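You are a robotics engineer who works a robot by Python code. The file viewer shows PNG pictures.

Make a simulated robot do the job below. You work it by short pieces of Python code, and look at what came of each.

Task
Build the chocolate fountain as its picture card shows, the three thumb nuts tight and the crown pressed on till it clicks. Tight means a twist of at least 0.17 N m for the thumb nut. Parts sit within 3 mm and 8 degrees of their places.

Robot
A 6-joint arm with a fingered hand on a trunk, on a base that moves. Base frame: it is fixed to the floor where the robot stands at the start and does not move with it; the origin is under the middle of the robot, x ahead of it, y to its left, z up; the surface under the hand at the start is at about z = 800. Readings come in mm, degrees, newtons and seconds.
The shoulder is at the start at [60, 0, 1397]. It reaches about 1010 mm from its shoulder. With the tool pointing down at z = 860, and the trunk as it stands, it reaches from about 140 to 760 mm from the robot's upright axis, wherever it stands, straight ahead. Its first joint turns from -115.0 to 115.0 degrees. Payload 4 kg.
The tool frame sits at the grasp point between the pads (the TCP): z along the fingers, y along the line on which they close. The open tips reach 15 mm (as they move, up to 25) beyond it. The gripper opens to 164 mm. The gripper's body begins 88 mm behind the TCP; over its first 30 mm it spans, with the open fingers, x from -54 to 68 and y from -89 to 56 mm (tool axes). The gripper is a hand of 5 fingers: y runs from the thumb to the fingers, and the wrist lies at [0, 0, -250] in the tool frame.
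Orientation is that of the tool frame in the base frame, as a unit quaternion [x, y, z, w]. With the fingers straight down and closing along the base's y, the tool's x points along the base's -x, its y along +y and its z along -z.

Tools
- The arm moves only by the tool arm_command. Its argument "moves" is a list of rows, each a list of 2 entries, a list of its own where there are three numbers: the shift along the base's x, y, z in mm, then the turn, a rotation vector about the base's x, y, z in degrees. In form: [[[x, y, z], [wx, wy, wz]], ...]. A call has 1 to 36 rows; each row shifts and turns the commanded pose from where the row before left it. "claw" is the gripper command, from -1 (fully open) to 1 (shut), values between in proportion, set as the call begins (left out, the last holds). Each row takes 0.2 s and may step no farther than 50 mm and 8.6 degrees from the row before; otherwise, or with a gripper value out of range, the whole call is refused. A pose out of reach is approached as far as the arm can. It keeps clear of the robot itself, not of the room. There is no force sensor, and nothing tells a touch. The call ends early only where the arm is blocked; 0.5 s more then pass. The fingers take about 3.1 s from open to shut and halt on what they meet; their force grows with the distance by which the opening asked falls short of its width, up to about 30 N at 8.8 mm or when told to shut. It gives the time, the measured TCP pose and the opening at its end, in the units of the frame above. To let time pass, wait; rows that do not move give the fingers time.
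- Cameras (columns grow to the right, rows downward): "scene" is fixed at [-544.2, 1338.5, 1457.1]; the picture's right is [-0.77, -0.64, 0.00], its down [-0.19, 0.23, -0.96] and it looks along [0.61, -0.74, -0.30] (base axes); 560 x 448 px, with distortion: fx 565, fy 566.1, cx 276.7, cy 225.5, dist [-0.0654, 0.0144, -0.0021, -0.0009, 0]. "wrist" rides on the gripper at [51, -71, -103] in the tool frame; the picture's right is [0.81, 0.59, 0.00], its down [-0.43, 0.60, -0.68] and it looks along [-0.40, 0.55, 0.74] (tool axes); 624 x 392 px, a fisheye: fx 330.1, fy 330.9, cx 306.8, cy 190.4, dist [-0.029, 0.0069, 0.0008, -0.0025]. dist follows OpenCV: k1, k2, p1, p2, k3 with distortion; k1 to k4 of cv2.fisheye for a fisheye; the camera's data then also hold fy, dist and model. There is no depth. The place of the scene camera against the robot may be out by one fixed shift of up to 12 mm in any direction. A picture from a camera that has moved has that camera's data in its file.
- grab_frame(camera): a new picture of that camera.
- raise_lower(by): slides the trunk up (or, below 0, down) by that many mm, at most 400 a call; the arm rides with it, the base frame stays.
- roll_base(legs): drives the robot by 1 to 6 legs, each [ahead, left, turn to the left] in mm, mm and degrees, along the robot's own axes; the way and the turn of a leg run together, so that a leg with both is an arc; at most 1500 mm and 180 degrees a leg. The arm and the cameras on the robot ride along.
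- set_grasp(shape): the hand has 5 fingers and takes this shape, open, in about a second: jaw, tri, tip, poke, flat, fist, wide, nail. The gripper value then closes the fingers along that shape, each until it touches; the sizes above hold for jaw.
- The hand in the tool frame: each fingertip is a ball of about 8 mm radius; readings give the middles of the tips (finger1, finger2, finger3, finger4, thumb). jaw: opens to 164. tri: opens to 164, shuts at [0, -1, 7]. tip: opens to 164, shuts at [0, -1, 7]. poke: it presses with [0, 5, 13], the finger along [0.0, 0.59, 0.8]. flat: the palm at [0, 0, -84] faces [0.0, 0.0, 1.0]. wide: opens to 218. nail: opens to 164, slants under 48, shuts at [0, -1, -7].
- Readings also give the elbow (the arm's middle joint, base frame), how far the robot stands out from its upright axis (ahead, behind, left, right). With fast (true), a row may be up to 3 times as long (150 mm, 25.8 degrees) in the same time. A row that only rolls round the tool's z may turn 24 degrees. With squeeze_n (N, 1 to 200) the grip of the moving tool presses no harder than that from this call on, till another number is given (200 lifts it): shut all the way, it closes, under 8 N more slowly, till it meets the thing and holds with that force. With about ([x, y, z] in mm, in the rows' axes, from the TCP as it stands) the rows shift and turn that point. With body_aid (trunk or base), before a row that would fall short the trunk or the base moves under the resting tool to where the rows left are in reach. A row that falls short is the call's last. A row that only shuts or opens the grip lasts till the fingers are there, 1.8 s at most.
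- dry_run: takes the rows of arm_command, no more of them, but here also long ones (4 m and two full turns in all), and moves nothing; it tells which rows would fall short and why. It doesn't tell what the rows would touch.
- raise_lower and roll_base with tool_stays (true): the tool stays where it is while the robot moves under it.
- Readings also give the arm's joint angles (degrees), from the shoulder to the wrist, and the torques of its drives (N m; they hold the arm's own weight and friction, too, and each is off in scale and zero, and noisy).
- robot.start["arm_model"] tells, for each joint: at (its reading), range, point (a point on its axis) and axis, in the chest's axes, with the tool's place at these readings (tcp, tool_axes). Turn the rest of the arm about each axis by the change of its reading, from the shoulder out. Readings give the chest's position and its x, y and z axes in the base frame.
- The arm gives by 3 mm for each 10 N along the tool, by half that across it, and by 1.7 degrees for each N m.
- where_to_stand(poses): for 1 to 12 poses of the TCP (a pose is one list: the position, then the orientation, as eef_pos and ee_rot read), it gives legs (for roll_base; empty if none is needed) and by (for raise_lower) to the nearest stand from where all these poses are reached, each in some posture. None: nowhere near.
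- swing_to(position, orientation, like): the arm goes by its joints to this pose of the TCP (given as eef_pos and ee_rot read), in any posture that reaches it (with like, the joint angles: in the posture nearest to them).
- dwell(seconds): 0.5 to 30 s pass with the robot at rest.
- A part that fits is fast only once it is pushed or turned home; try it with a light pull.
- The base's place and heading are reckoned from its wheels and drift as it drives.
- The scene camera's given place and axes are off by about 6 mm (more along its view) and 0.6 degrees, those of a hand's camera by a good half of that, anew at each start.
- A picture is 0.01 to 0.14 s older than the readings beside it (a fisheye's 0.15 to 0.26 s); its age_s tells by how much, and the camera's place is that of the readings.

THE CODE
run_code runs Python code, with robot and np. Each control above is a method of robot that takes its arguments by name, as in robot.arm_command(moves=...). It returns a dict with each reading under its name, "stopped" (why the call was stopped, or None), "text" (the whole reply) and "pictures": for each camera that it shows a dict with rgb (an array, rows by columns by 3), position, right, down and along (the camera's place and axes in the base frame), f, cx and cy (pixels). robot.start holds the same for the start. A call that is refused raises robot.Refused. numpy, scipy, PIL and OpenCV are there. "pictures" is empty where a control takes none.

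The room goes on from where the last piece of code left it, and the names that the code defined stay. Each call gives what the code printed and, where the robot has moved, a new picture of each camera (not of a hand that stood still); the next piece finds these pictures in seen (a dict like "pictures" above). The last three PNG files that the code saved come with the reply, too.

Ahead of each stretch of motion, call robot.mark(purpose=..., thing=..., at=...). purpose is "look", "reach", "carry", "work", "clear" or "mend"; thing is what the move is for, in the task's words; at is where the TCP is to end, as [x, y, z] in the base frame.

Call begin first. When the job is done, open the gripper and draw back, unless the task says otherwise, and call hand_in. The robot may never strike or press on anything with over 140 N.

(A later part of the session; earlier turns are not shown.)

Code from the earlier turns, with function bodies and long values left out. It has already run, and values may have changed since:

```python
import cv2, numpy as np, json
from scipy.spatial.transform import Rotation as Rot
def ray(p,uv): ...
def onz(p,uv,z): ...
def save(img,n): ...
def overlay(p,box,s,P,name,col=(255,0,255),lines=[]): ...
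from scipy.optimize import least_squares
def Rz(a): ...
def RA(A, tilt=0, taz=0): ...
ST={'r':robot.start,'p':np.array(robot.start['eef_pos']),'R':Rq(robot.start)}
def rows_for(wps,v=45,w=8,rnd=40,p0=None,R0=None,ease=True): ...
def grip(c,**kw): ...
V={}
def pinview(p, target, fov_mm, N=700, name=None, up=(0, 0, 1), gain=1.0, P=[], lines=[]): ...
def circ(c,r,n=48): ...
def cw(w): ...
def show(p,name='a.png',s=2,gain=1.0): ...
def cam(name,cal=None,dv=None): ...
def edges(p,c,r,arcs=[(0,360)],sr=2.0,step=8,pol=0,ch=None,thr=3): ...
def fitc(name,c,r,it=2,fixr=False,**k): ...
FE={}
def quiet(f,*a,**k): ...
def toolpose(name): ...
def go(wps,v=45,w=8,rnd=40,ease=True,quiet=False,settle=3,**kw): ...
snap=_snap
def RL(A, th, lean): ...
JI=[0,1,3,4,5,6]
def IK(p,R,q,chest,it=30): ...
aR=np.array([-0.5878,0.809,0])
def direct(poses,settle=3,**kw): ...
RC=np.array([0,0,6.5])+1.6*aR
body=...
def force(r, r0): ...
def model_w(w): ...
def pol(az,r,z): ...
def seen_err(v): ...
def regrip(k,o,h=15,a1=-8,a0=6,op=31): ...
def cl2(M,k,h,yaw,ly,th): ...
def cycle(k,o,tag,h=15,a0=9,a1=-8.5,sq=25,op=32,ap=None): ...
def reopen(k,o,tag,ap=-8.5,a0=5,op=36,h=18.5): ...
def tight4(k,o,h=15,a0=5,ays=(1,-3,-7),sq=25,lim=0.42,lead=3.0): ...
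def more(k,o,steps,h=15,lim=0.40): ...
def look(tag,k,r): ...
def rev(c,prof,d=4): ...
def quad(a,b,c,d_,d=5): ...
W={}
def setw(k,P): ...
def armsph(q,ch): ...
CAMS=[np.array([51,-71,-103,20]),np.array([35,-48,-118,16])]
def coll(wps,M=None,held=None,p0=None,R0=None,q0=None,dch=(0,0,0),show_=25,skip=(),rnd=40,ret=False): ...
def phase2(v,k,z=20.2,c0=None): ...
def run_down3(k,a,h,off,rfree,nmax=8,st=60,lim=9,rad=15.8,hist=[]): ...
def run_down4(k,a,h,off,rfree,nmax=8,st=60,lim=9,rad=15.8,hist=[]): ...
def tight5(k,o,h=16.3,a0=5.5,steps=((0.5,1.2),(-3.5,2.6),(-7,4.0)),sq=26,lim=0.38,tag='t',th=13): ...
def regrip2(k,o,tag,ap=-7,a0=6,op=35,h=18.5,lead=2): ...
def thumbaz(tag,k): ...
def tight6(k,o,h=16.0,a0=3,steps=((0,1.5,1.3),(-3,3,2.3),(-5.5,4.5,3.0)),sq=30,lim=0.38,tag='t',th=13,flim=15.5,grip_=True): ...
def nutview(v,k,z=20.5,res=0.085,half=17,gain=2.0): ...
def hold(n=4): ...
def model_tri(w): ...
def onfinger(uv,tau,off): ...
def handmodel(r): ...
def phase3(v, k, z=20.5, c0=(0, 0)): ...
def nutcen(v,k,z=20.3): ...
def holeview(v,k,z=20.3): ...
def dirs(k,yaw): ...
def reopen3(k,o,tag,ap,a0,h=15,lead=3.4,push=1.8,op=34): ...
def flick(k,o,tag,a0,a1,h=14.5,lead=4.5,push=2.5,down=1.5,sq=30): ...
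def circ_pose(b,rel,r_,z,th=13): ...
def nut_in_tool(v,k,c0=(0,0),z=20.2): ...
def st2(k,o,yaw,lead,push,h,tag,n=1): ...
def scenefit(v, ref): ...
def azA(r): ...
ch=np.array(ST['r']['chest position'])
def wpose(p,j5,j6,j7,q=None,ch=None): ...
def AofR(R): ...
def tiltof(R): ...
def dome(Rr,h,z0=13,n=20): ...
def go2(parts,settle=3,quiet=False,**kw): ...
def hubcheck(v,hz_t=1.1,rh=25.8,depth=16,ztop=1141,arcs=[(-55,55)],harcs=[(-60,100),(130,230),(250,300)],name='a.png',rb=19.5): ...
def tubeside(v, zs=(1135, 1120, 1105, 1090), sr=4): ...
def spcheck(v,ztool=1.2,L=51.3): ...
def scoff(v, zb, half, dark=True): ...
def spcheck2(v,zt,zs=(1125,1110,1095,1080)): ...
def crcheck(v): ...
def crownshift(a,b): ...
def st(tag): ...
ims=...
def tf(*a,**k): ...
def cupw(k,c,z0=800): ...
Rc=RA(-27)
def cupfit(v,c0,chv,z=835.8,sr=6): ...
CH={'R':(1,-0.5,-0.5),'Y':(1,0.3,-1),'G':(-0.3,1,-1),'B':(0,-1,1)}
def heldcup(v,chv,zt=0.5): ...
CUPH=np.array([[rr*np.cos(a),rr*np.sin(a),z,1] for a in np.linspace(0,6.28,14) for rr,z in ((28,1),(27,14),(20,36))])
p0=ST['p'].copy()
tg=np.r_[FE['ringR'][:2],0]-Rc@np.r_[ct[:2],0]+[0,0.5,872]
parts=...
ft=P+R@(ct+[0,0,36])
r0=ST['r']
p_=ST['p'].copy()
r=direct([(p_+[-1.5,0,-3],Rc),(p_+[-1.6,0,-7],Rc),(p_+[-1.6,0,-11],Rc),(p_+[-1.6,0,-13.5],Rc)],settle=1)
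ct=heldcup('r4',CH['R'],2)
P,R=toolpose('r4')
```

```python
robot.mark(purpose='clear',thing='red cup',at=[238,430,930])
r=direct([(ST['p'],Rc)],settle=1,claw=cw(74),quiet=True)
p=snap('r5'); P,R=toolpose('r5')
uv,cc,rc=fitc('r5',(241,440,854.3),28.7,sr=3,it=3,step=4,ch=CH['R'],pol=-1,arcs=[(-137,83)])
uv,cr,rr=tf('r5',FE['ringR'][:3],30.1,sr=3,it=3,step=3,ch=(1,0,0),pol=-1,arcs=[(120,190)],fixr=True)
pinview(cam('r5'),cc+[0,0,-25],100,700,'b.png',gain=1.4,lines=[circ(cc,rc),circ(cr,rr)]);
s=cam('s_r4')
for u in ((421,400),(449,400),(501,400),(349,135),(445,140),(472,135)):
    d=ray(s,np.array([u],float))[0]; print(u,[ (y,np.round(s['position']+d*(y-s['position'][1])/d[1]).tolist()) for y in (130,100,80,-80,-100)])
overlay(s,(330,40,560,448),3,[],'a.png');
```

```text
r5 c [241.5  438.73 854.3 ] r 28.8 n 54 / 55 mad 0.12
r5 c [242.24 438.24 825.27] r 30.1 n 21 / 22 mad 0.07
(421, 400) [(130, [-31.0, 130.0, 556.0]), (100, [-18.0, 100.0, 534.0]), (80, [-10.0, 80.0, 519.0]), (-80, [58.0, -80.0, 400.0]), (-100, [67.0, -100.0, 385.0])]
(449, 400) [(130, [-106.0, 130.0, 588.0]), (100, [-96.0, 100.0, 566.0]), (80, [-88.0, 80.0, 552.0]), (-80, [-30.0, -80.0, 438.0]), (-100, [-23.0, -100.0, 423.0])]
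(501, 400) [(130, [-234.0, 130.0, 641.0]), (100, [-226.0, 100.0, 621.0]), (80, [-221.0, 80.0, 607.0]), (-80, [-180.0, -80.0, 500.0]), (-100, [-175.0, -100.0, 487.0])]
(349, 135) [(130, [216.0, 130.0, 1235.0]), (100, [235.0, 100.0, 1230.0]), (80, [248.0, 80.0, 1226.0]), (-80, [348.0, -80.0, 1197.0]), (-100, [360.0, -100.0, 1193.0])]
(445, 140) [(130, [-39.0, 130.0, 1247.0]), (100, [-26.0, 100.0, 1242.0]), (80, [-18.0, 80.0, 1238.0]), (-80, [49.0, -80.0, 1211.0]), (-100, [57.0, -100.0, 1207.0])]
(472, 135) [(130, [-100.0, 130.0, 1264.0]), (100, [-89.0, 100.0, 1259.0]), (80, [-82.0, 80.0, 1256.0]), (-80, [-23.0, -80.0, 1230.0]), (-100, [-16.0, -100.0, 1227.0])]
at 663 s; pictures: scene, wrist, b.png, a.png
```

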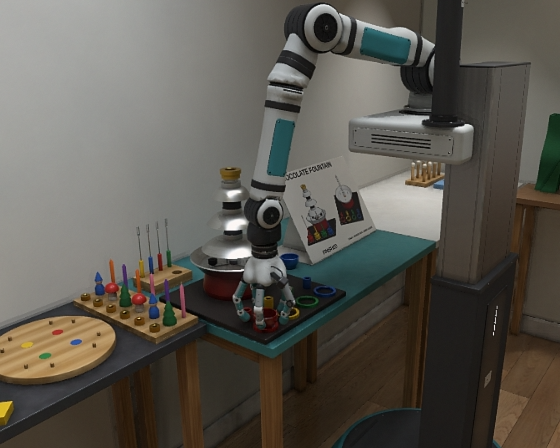

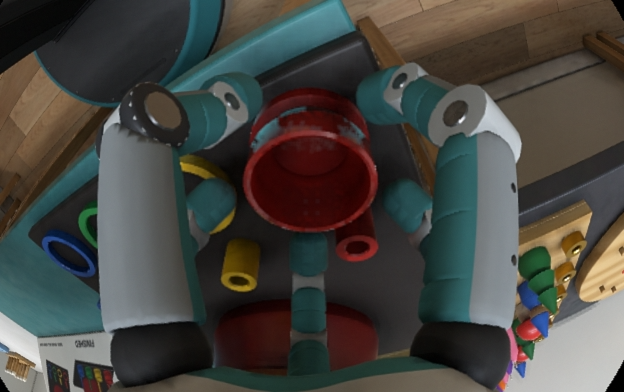

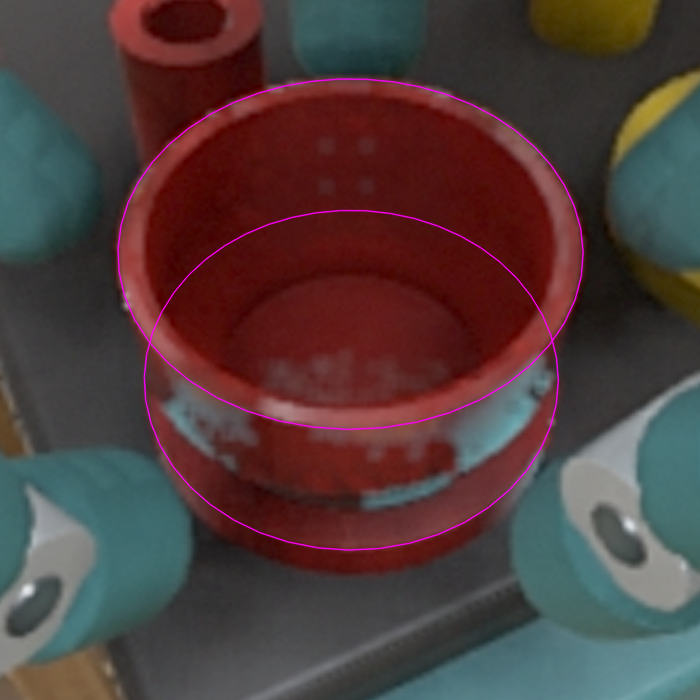

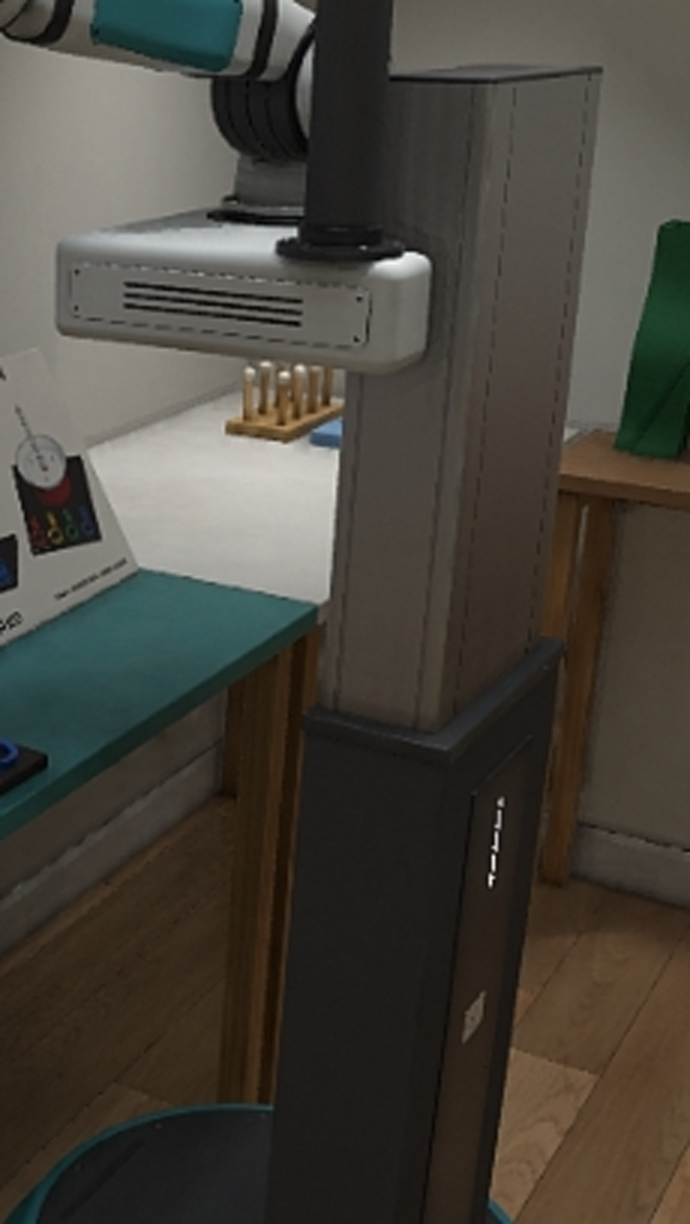

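```python
cupw('cupRp',(242,439),818)
L=[np.linspace([413,22,800],[559,23,1062],20),np.linspace([413,22,800],[425,-402,800],20)]
a=overlay(cam('c1'),(150,200,400,392),3,[],'a.png',lines=L+[circ(FE['cupB'][:3],29)]); b=overlay(cam('e7'),(0,0,250,192),3,[],'a.png',lines=L+[circ(FE['cupB'][:3],29)]); save(np.hstack([a,b]),'a.png')
def clr(p,R,M,keys):
    M=np.vstack([M,CAMS]); H=np.c_[p+(M[:,:3]+1.6*aR)@R.T,M[:,3]]
    return {k:round(float((W[k].query(H[:,:3])[0]-H[:,3]).min()),1) for k in keys}
cb=np.array([459.2,70.8,829.5]); res=[]
for th,ln in ((0,0),(5,110),(5,140),(8,110),(8,140),(10,120)):
    best=[]
    for A in range(-90,91,9):
        R=RL(A,th,ln); p=cb-R@RC; m=min(min(clr(p-R@[0,0,h],R,model_w(70),['card','bowl','bigT']).values()) for h in (0,15,30,60,100))
        best.append((m,A))
    print(th,ln,sorted(best)[::-1][:4])
```

```text
0 0 [(-6.3, 27), (-6.3, -45), (-7.3, 36), (-7.3, -36)]
5 110 [(-3.4, 90), (-3.4, 18), (-3.4, -54), (-4.1, 27)]
5 140 [(-4.7, 90), (-4.7, 27), (-4.7, 18), (-4.7, -45)]
8 110 [(2.7, 90), (2.7, 18), (2.7, -54), (-3.1, 27)]
8 140 [(-1.4, 90), (-1.4, 18), (-1.4, -54), (-3.8, 27)]
10 120 [(3.2, 90), (3.2, 18), (3.2, -54), (-2.7, 27)]
at 663 s; pictures: a.png
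```

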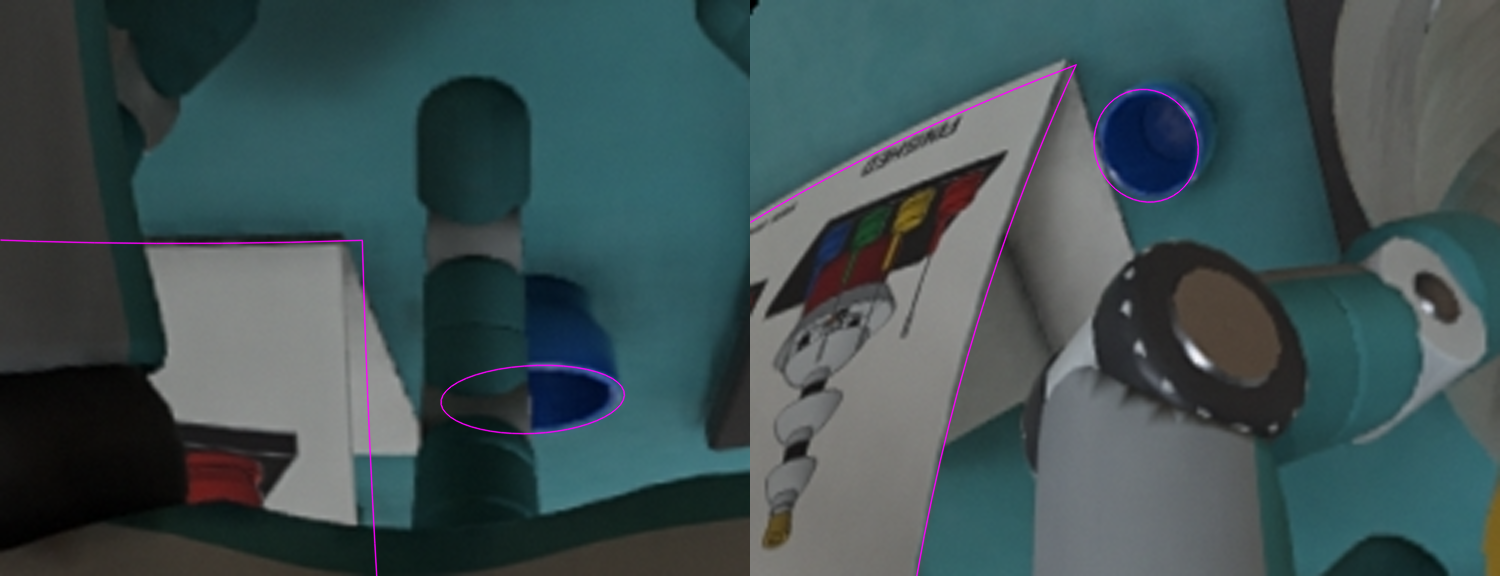

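```python
print(onz(cam('c1'),np.array([[263.7,281.3]]),801),onz(cam('e7'),np.array([[105.0,19.7]]),801))
# left edge: intersect rays with the card's plane
n=np.cross(np.array([425,-402,800.])-[413,22,800],np.array([559,23,1062.])-[413,22,800]); n/=np.linalg.norm(n); O=np.array([413,22,800.])
def oncard(v,uv):
    p=cam(v); d=ray(p,np.array([uv],float))[0]; return np.round(p['position']+d*((O-p['position'])@n)/(d@n),1)
print(oncard('c1',(268.3,372)),oncard('c1',(266,320)),oncard('e7',(63.5,147)),oncard('e7',(85,60)))
for v in ('v1','r1','r2','w0'):
    im,back=pinview(cam(v),(440,20,850),130,450,None,gain=1.3,lines=L)
    ims=[im] if v=='v1' else ims+[im]
save(np.hstack(ims),'a.png')
print(body)
```

```text
[[414.13067739  15.83428516 801.        ]] [[408.91529687  17.50394381 801.        ]]
[455.1  17.1 875.3] [431.1  17.  832.3] [516.6  20.9 985.8] [449.5   6.6 864.7]
[array([ 46.,   0., -94.,  10.]), array([  46.,    0., -125.,   10.]), array([ 44.29591356,  12.40451698, -94.        ,  10.        ]), array([  44.29591356,   12.40451698, -125.        ,   10.        ]), array([ 39.30991124,  23.88997443, -94.        ,  10.        ]), array([  39.30991124,   23.88997443, -125.        ,   10.        ]), array([ 31.4114095 ,  33.60540661, -94.        ,  10.        ]), array([  31.4114095 ,   33.60540661, -125.        ,   10.        ]), array([ 21.18561398,  40.83099019, -94.        ,  10.        ]), array([  21.18561398,   40.83099019, -125.        ,   10.        ]), array([  9.39016119,  45.03137654, -94.        ,  10.        ]), array([   9.39016119,   45.03137654, -125.        ,   10.        ]), array([ -3.10101536,  45.89535602, -94.        ,  10.        ]), array([  -3.10101536,   45.89535602, -125.        ,   10.        ]), array([-15.36243546,  43.35891577, -94.        ,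  10.        ]), array([ -15.36243546,   43.35891577, -125.        ,   10.        ]), array([-26.48564174,  37.60998247, -94.        ,  10.        ]), array([ -26.48564174,   37.60998247, -125.        ,   10.        ]), array([-35.6465079 ,  29.07449869, -94.        ,  10.        ]), array([ -35.6465079 ,   29.07449869, -125.        ,   10.        ]), array([-42.16629882,  18.38486453, -94.        ,  10.        ]), array([ -42.16629882,   18.38486453, -125.        ,   10.        ]), array([-45.56195852,   6.33308262, -94.        ,  10.        ]), array([ -45.56195852,    6.33308262, -125.        ,   10.        ]), array([-45.58190016,  -6.18792191, -94.        ,  10.        ]), array([ -45.58190016,   -6.18792191, -125.        ,   10.        ]), array([-42.22464625, -18.25045888, -94.        ,  10.        ]), array([ -42.22464625,  -18.25045888, -125.        ,   10.        ]), array([-35.73893812, -28.96080631, -94.        ,  10.        ]), array([ -35.73893812,  -28.96080631, -125.        ,   10.        ]), array([-26.60530652, -37.52542691, -94.        ,  10.        ]), array([ -26.60530652,  -37.52542691, -125.        ,   10.        ]), array([-15.50046876, -43.30976181, -94.        ,  10.        ]), array([ -15.50046876,  -43.30976181, -125.        ,   10.        ]), array([ -3.24719019, -45.88524551, -94.        ,  10.        ]), array([  -3.24719019,  -45.88524551, -125.        ,   10.        ]), array([  9.24667503, -45.06105859, -94.        ,  10.        ]), array([   9.24667503,  -45.06105859, -125.        ,   10.        ]), array([ 21.05544748, -40.89826563, -94.        ,  10.        ]), array([  21.05544748,  -40.89826563, -125.        ,   10.        ]), array([ 31.30420679, -33.70529094, -94.        ,  10.        ]), array([  31.30420679,  -33.70529094, -125.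        ,   10.        ]), array([ 39.23361504, -24.01506717, -94.        ,  10.        ]), array([  39.23361504,  -24.01506717, -125.        ,   10.        ]), array([ 44.25617672, -12.5455499 , -94.        ,  10.        ]), array([  44.25617672,  -12.5455499 , -125.        ,   10.        ]), array([ 45.99976664,  -0.14652388, -94.        ,  10.        ]), array([  45.99976664,   -0.14652388, -125.        ,   10.        ]), array([  51,  -71, -103,   20]), array([   0,    0, -160,   38]), array([   0,    0, -200,   38]), array([   0,    0, -250,   38])]
at 663 s; pictures: a.png
```

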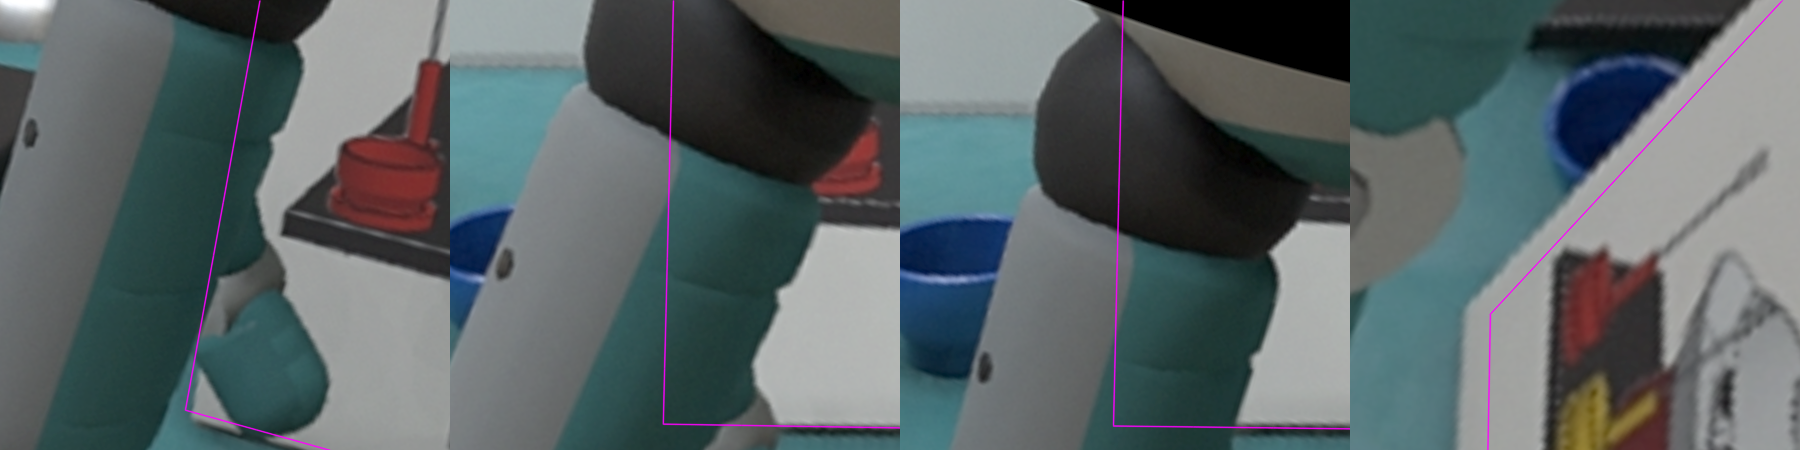

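```python
setw('card',W['card'].data+[0,-3,0])
for th,ln in ((0,0),(4,90),(6,90),(6,60),(8,90),(8,60),(10,90),(10,60),(12,80)):
    best=[]
    for A in range(-72,73,4):
        R=RL(A,th,ln); p=cb-R@RC; cs=[clr(p+[0,0,h],R,model_w(68),['card','bowl','bigT']) for h in (0,12,25)]
        best.append((min(min(c.values()) for c in cs),A,cs[0]))
    best.sort(key=lambda a:-a[0]); print(th,ln,best[:3])
```

```text
0 0 [(0.9, -52, {'card': 1.5, 'bowl': 48.1, 'bigT': 79.7}), (0.9, 20, {'card': 2.0, 'bowl': 60.0, 'bigT': 102.3}), (-1.2, -48, {'card': -1.2, 'bowl': 52.9, 'bigT': 84.9})]
4 90 [(3.6, -52, {'card': 3.6, 'bowl': 39.6, 'bigT': 72.6}), (3.6, 20, {'card': 3.6, 'bowl': 57.2, 'bigT': 98.2}), (1.8, -56, {'card': 6.4, 'bowl': 35.0, 'bigT': 67.8})]
6 90 [(4.3, -52, {'card': 4.3, 'bowl': 35.6, 'bigT': 69.3}), (4.3, 20, {'card': 4.3, 'bowl': 55.7, 'bigT': 93.4}), (3.6, -56, {'card': 7.2, 'bowl': 30.8, 'bigT': 64.5})]
6 60 [(5.1, -56, {'card': 7.1, 'bowl': 31.8, 'bigT': 64.1}), (5.1, 16, {'card': 7.1, 'bowl': 56.5, 'bigT': 95.1}), (4.0, -52, {'card': 4.0, 'bowl': 36.4, 'bigT': 68.8})]
8 90 [(5.6, -56, {'card': 7.9, 'bowl': 26.8, 'bigT': 61.4}), (5.6, 16, {'card': 7.9, 'bowl': 53.8, 'bigT': 88.5}), (5.0, -52, {'card': 5.0, 'bowl': 31.7, 'bigT': 66.2})]
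8 60 [(7.1, -56, {'card': 7.6, 'bowl': 27.9, 'bigT': 60.7}), (7.1, 16, {'card': 7.6, 'bowl': 55.1, 'bigT': 91.1}), (4.7, -52, {'card': 4.7, 'bowl': 32.5, 'bigT': 65.3})]
10 90 [(6.7, -56, {'card': 8.5, 'bowl': 22.9, 'bigT': 58.7}), (6.7, 16, {'card': 8.5, 'bowl': 52.0, 'bigT': 83.9}), (5.9, -52, {'card': 5.9, 'bowl': 27.9, 'bigT': 63.3})]
10 60 [(8.4, -56, {'card': 8.4, 'bowl': 24.0, 'bigT': 57.4}), (8.4, 16, {'card': 8.4, 'bowl': 53.6, 'bigT': 87.2}), (5.9, -60, {'card': 11.2, 'bowl': 19.7, 'bigT': 53.3})]
12 80 [(9.3, -56, {'card': 9.3, 'bowl': 18.7, 'bigT': 54.8}), (9.3, 16, {'card': 9.3, 'bowl': 49.6, 'bigT': 79.8}), (6.7, -52, {'card': 6.7, 'bowl': 23.5, 'bigT': 59.4})]
at 663 s; pictures: none, as the robot has not moved
```

```python
cb=np.array([459.2,70.8,828.0])
for th,ln in ((10,100),(10,120),(12,110),(12,130),(14,110),(14,130)):
    best=[]
    for A in range(0,41,2):
        R=RL(A,th,ln); p=cb-R@RC; cs=[clr(p+[0,h*0.15,h],R,model_w(66),['card','bowl','bigT']) for h in (0,15,30)]
        best.append((min(min(c.values()) for c in cs),A,[c['card'] for c in cs]))
    best.sort(key=lambda a:-a[0]); A=best[0][1]; R=RL(A,th,ln); q,e=IK(cb-R@RC,R,np.array([-10,70,0,115,60,-10,-100.]),ch); print(th,ln,best[:2],np.round(q))
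```

```text
10 100 [(8.5, 16, [8.6, 10.8, 8.5]), (7.4, 18, [7.4, 12.1, 10.5])] [ -16.   70.    0.  107.  113.  -11. -150.]
10 120 [(6.5, 18, [6.5, 9.4, 7.6]), (5.6, 16, [7.9, 7.7, 5.6])] [ -16.   70.    0.  109.   82.  -10. -120.]
12 110 [(7.9, 16, [8.9, 10.2, 7.9]), (7.7, 18, [7.7, 12.0, 9.9])] [ -17.   70.    0.  108.   97.  -12. -132.]
12 130 [(6.4, 18, [6.6, 8.2, 6.4]), (5.3, 20, [5.3, 9.9, 8.3])] [ -16.   70.    0.  111.   65.  -12. -102.]
14 110 [(9.1, 16, [9.4, 11.4, 9.1]), (8.3, 18, [8.3, 12.7, 10.8])] [ -18.   70.    0.  108.   96.  -14. -130.]
14 130 [(7.0, 18, [7.0, 9.0, 7.1]), (5.8, 20, [5.8, 10.6, 8.9])] [ -18.   70.    0.  111.   64.  -14. -100.]
at 663 s; pictures: none, as the robot has not moved
```

```python
Rb=RL(17,11,108); pb=cb-Rb@RC; p_=ST['p'].copy()
parts=[([(p_+[0,0,30],Rc)],25,8,0,False),([(np.array([243,400,905.]),Rc),(np.array([250,230,910.]),RA(-12)),(np.array([305,125,905.]),RL(4,4,108)),(np.array([410,102,885.]),Rb),(pb+[-2,16,36],Rb)],42,7,35,True),([(pb+[0,6,30],Rb)],6,8,0,False)]
q=coll(sum([a[0] for a in parts],[]),show_=45,M=model_w(68),rnd=20);
rows,poses=rows_for(parts[1][0],42,7,35,p0=parts[0][0][0][0],R0=Rc); qq=np.array(ST['r']['joint angles'],float)
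for P,R in poses:
    qq,e=IK(P,R,qq,ch); print(np.round(P),np.round(qq[JI]))
```

```text
end [ -17.   65.  111.  109.  -12. -145.] min [ -68.   55.  100.   -6.  -12. -146.] max [-17.  66. 134. 111.  14.  59.] step 10.6 err 0.0
  cupRp/hand 4 @[238, 441, 868]; card/hand 10 @[457, 78, 864]; cupB/hand 14 @[457, 78, 864]; sockR/hand 17 @[238, 441, 868]; bowl/hand 22 @[412, 101, 884]; ringR/hand 29 @[238, 441, 868]; ringY/hand 30 @[238, 441, 868]; table/hand 41 @[457, 78, 864]; sockB/hand 42 @[297, 140, 906]
[240. 422. 896.] [-67.  61. 106.   0.  13.  57.]
[244. 383. 905.] [-64.  58. 113.   0.   9.  53.]
[245. 342. 907.] [-61.  57. 119.   1.   4.  46.]
[247. 301. 908.] [-58.  56. 124. -20.  -0.  60.]
[249. 260. 909.] [-54.  55. 129.  -1.  -5.  33.]
[257. 221. 909.] [-48.  56. 133.   2.  -8.  21.]
[274. 184. 908.] [-41.  56. 134.  10.  -9.   1.]
[293. 148. 906.] [-34.  56. 134.  17. -10. -19.]
[321. 124. 902.] [-29.  57. 132.  31.  -9. -44.]
[359. 113. 895.] [-26.  58. 127.  63.  -8. -83.]
[399. 104. 887.] [ -24.   60.  121.   90.  -10. -117.]
[437.  93. 876.] [ -20.   63.  115.  105.  -11. -137.]
[455.  88. 870.] [ -19.   64.  112.  111.  -12. -146.]
at 663 s; pictures: none, as the robot has not moved
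```

```python
robot.mark(purpose='reach',thing='blue cup',at=np.round(pb).tolist())
r=go2(parts,settle=3,claw=cw(68))
cc,rc,P,R=cupfit('b1',(459,71),CH['B']); print(seen_err('b1')[0],np.degrees(Rot.from_matrix(seen_err('b1')[1]).as_rotvec()))
show(V['b1'],'b.png',2,1.3)
```

```text
t 667.3 pos [458.6, 76.2, 861.8] err [ 1.3 -1.3 -2.6] [ 0.1 -0.1  0.3] grip 68.9 stop None
  J [-17.3, 65.2, 0.0, 111.3, 106.1, -11.3, -142.4] T [-0.09, -20.76, -0.35, -1.95, -0.07, -0.16, -0.03]
b1 c [457.62  71.56 835.8 ] r 28.74 n 46 / 50 mad 0.16
ring [461.5  75.2 855.4] cup-ring [ -3.87  -3.65 -19.64] tool [ 3.04 -1.84 26.2 ]
[-2.28659758  1.61771301  2.56257898] [-0.2014119   0.04901244 -0.15753216]
at 667 s; pictures: scene, wrist, a.png, b.png
```

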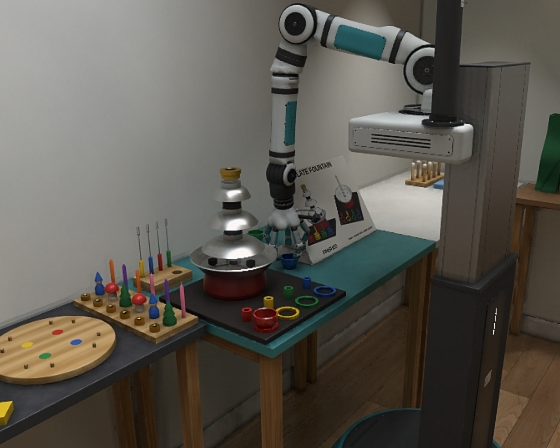

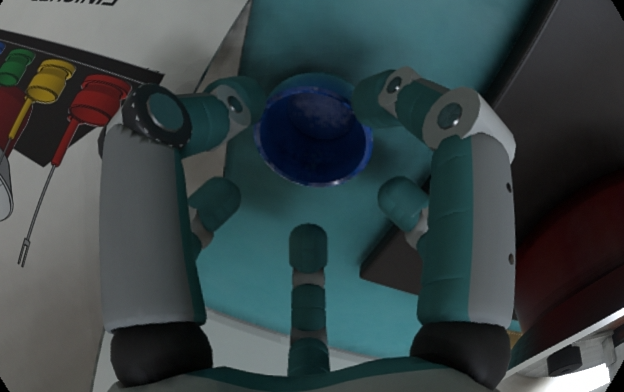

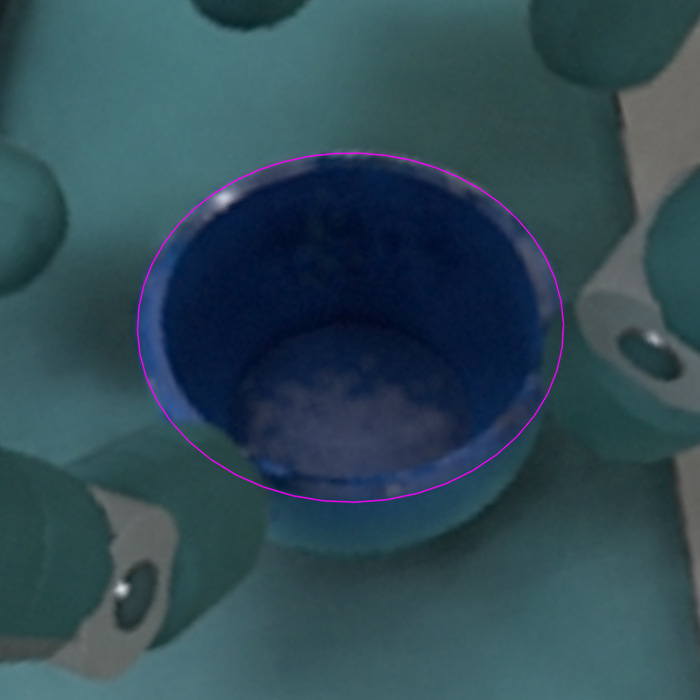

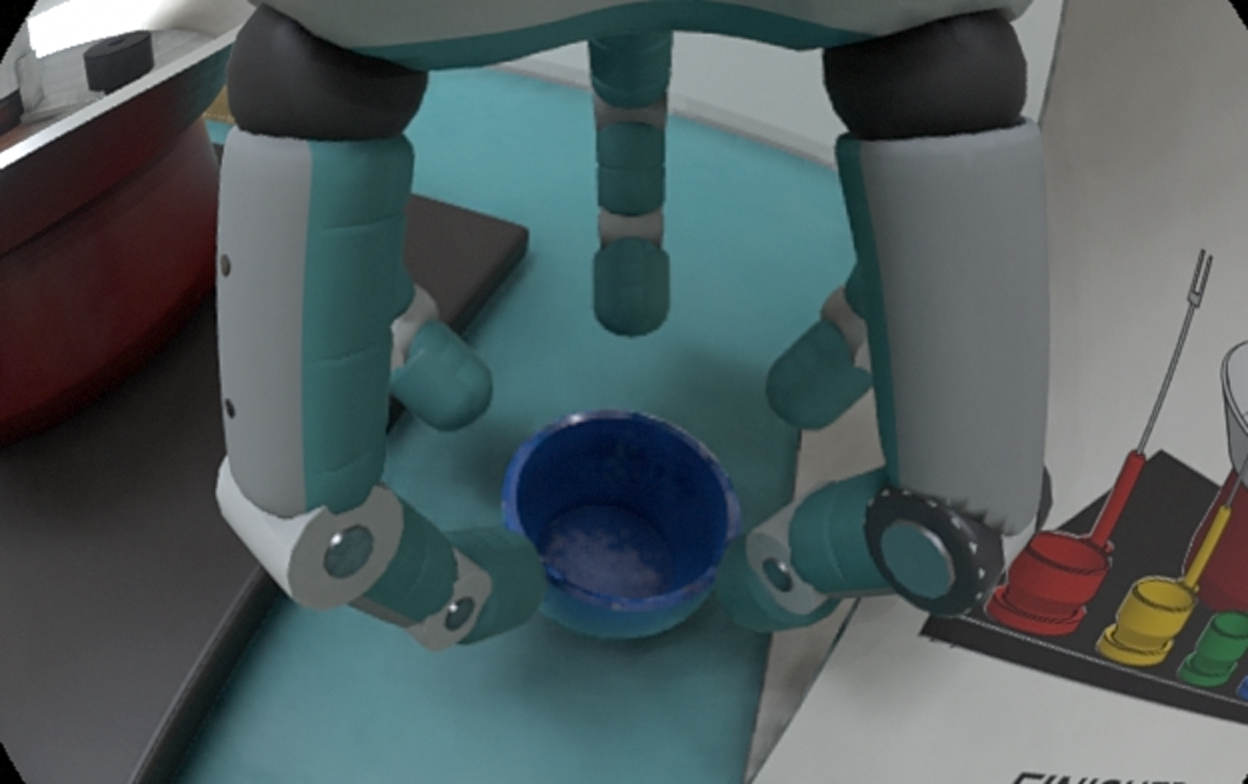

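```python
p_=ST['p'].copy(); r0=ST['r']
r=go([(p_+[-2.6,-2.6,-9],Rb),(p_+[-2.8,-3.0,-28.7],Rb)],v=8,settle=2,rnd=4); print(force(r,r0),r['fingertips'])
cc,rc,P,R=cupfit('b2',(457.6,71.6),CH['B'],sr=4); show(V['b2'],'b.png',2,1.3)
```

```text
t 669.0 pos [457.4, 74.4, 832.8] err [ 2.9 -0.1 -2.9] [ 0.1 -0.1  0.3] grip 68.9 stop None
  J [-17.0, 69.9, 0.0, 108.1, 98.0, -11.0, -134.3] T [-0.6, -21.57, -0.76, -1.16, -0.03, -0.23, -0.02]
[ 1.7 -0.4 -4.4] [[39.5, -13.1, 5.7], [24.6, 33.9, 5.2], [-24.6, 34.1, 5.9], [-39.9, -12.7, 6.0], [-0.8, -42.8, 6.9]]
b2 c [457.65  72.59 835.8 ] r 28.45 n 50 / 50 mad 0.13
ring [459.2  73.3 825.1] cup-ring [-1.53 -0.74 10.68] tool [-1.82 -1.36 -3.95]
at 669 s; pictures: scene, wrist, a.png, b.png
```

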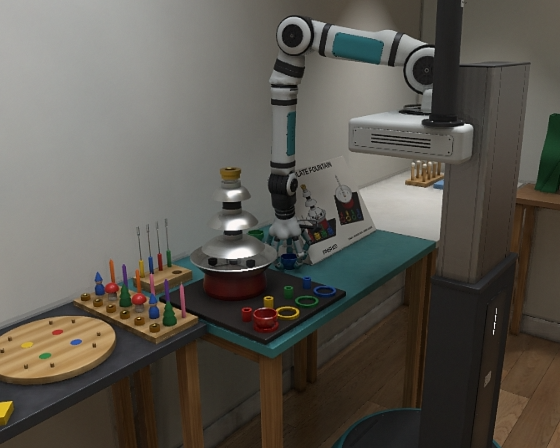

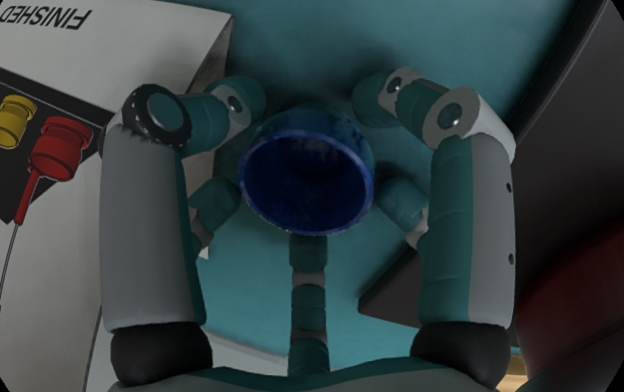

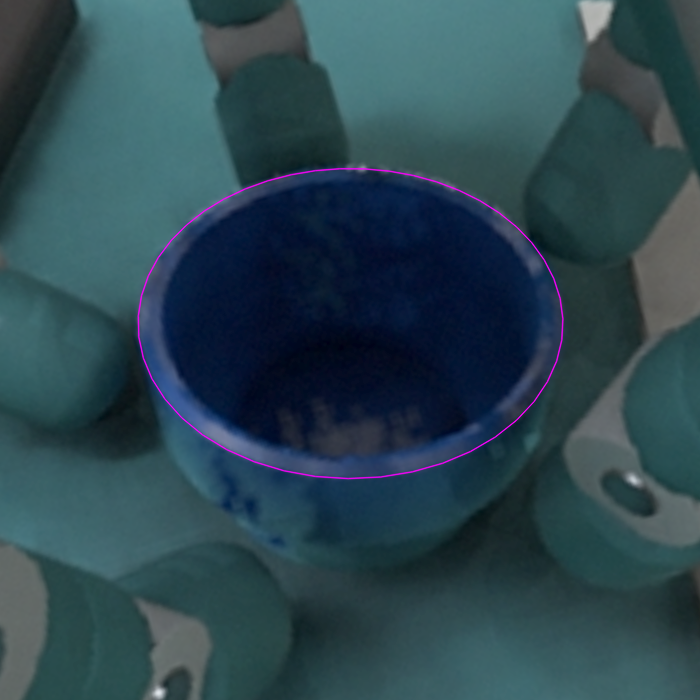

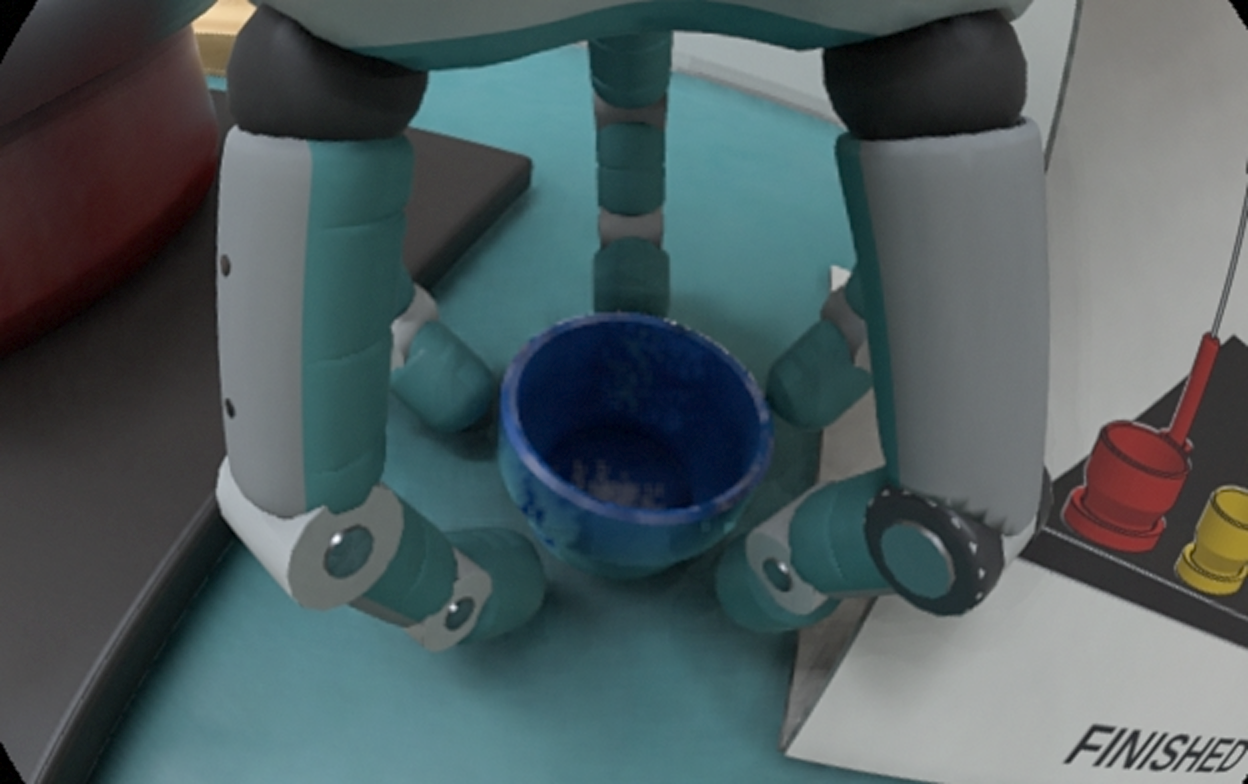

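```python
r=grip(1,squeeze_n=6)
p=snap('b3'); show(p,'a.png',2,1.3); P,R=toolpose('b3')
def rim3(v,c0,chv,n0=(0,0,1),r=28.6,arcs=None):
    # 3D circle fit of a cup's rim (known radius)
    p=cam(v); A=AofR(toolpose(v)[1]); c=np.array(c0,float); n=np.array(n0,float)
    for sr in (3.5,1.8,1.2):
        Rn=Rot.align_vectors([n],[[0,0,1]])[0].as_matrix()
        q=dict(p); q['position']=Rn.T@(p['position']-c)
        for k in('right','down','along'): q[k]=Rn.T@p[k]
        uv=edges(q,(0,0,0),r,arcs=arcs or [(A-112,A+112)],sr=sr,step=3,ch=chv,pol=-1)
        uv2=edges(q,(0,0,0),r-3.0,arcs=[(A+120,A+240)],sr=min(sr,1.5),step=4,pol=1)
        d=ray(p,uv); d2=ray(p,uv2) if len(uv2) else None
        def f(x):
            nn=np.r_[x[3:5],1]; nn/=np.linalg.norm(nn); X=p['position']+d*(((x[:3]-p['position'])@nn)/(d@nn))[:,None]; e=np.linalg.norm(X-x[:3],axis=1)-r
            return np.r_[e,(x[3:5]-np.array(n0[:2]))*3]
        s=least_squares(f,np.r_[c,n[:2]/n[2]],loss='soft_l1',f_scale=0.15); c=s.x[:3]; n=np.r_[s.x[3:5],1]; n/=np.linalg.norm(n)
    print(v,'rim',np.round(c,2),'tilt',np.round(np.degrees(n[:2]),1),'n',len(uv),'mad',round(float(np.median(np.abs(f(s.x)))),2)); return c,n
c2_,n2_=rim3('b2',(457.6,72.6,835.8),CH['B']); c3_,n3_=rim3('b3',(458.5,73,835.8),CH['B'])
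snap('s_b3','scene'); overlay(cam('s_b3'),(265,230,320,280),14,[],'c.png');
```

```text
t 670.5 pos [457.4, 74.4, 832.8] err [ 2.9 -0.1 -2.9] [ 0.2 -0.   0.3] grip 53.5 stop None
  J [-17.0, 69.9, 0.0, 108.1, 98.0, -10.9, -134.4] T [-0.06, -21.18, 0.13, -1.37, -0.02, -0.24, 0.01]
  tips [[32.3, -10.2, 6.5], [20.8, 29.4, 6.3], [-21.0, 29.0, 6.8], [-33.2, -9.9, 6.0], [-0.1, -34.5, 5.9]]
b2 rim [457.66  72.47 835.38] tilt [-0.6 -0.5] n 75 mad 0.08
b3 rim [459.12  74.35 835.83] tilt [-0.5  0.1] n 74 mad 0.09
at 671 s; pictures: scene, wrist, a.png, c.png
```

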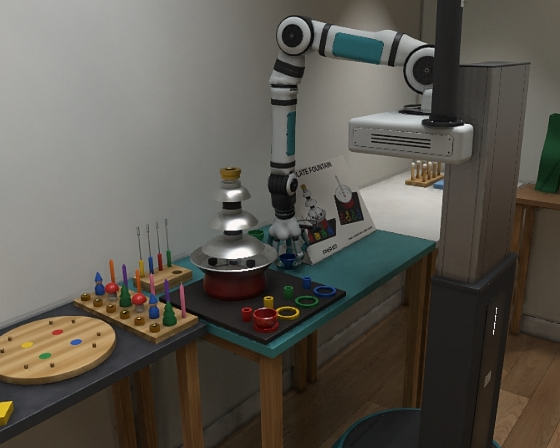

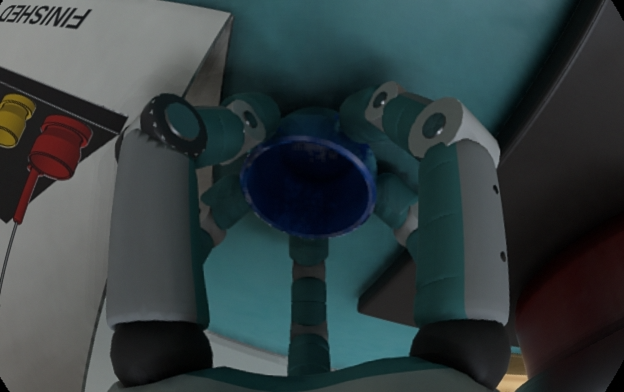

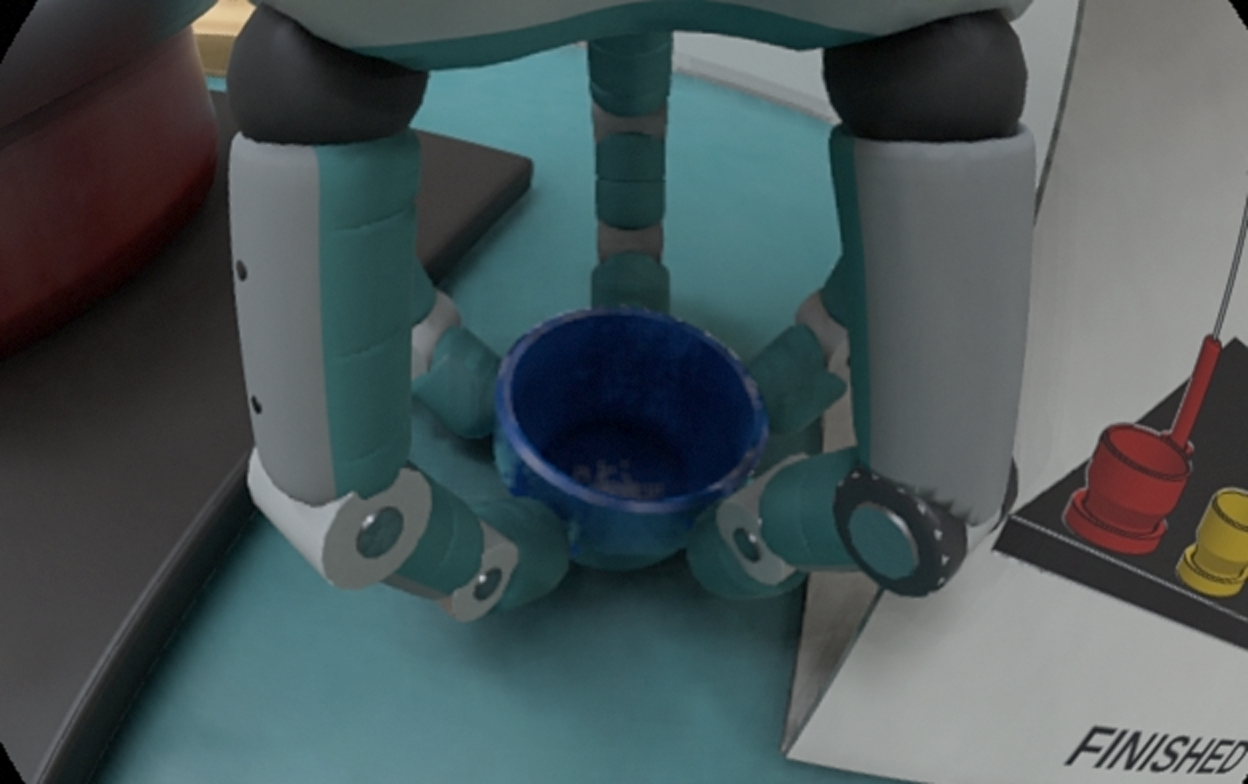

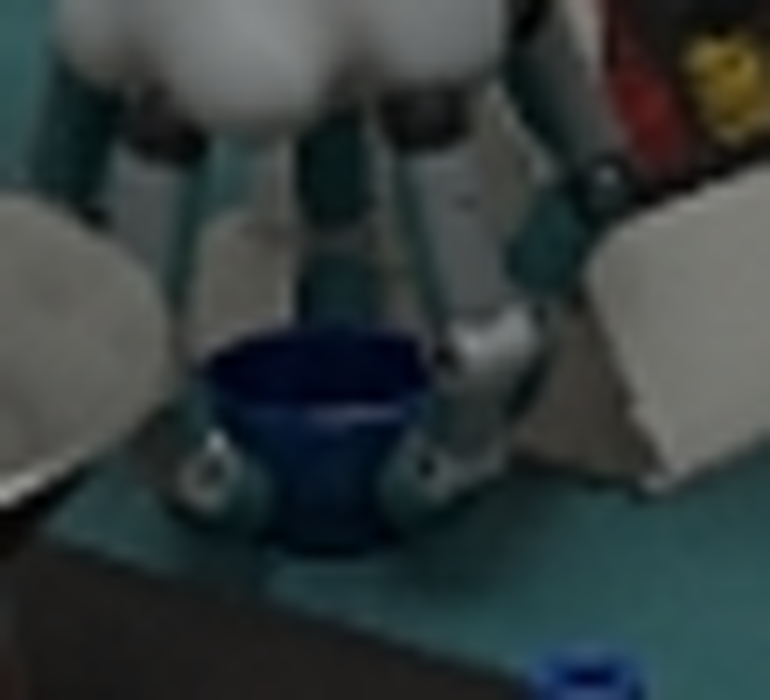

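```python
W.pop('cupB',None); P,R=toolpose('b3'); ctb=R.T@(c3_-P); ntb=R.T@np.array([0,0,1.])
Rb2=Rz(12)@Rb; Rb2=Rot.from_rotvec(np.radians([0,0,12])).as_matrix()@Rb
HB_=np.array([np.r_[ctb+R.T@np.array([rr*np.cos(a),rr*np.sin(a),-z]),1] for a in np.linspace(0,6.28,14) for rr,z in ((28,1),(27,14),(20,36))])
p0=ST['p'].copy(); tg=np.r_[FE['ringB'][:2],831+36]-Rb2@ctb+[0,0.5,2.5]
parts=[([(p0+[0,1.5,7],Rb)],8,8,0,False),([(p0+[0,12,34],Rb),(np.array([410,104,893.]),Rb),(np.array([290,140,905.]),Rb2),(tg+[0,-8,32],Rb2),(tg+[0,0,12],Rb2)],36,8,20,True),([(tg,Rb2)],7,8,0,False)]
q=coll(sum([a[0] for a in parts],[]),held=HB_,show_=35,rnd=10);
robot.mark(purpose='carry',thing='blue cup',at=np.round(tg-[0,0,13]).tolist())
r=go2(parts,settle=3)
p=snap('b4'); P,R=toolpose('b4'); c4_,n4_=rim3('b4',P+R@ctb,CH['B'],n0=R@ntb); ft=c4_-36*n4_; print('foot',ft)
A=AofR(R); uv,cr,rr=tf('b4',FE['ringB'][:3],30.1,sr=3,it=3,step=3,ch=(0,0,1),pol=-1,arcs=[(A+150,A+215)],fixr=True)
show(p,'a.png',2,1.4); pinview(cam('b4'),ft,100,700,'b.png',gain=1.6,lines=[circ(ft,20.5),circ(cr,30.1),circ(cr,23.5)]);
```

```text
end [-56.  64. 129.  51. -13. -58.] min [ -56.   57.  110.   49.  -14. -143.] max [-18.  68. 134. 109. -11. -58.] step 5.5 err 0.0
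  ringB/hand 8 @[241, 195, 865]; table/hand 13 @[454, 77, 845]; card/hand 15 @[454, 77, 845]; sockB/hand 17 @[241, 195, 865]; bowl/hand 22 @[410, 104, 892]; ringG/hand 23 @[241, 195, 865]
t 673.8 pos [241.6, 194.9, 862.4] err [ 1.   0.2 -2.8] [0.2 0.1 0.2] grip 53.1 stop None
  J [-55.9, 65.0, 0.0, 128.5, 48.0, -13.2, -56.0] T [-0.73, -18.25, -0.59, 1.59, -0.04, -0.01, 0.14]
b4 rim [243.36 193.36 867.23] tilt [-0.7 -0.4] n 66 mad 0.13
foot [243.77252269 193.58874512 831.23197138]
b4 c [242.51 194.25 824.97] r 30.1 n 15 / 15 mad 0.11
at 674 s; pictures: scene, wrist, a.png, b.png
```

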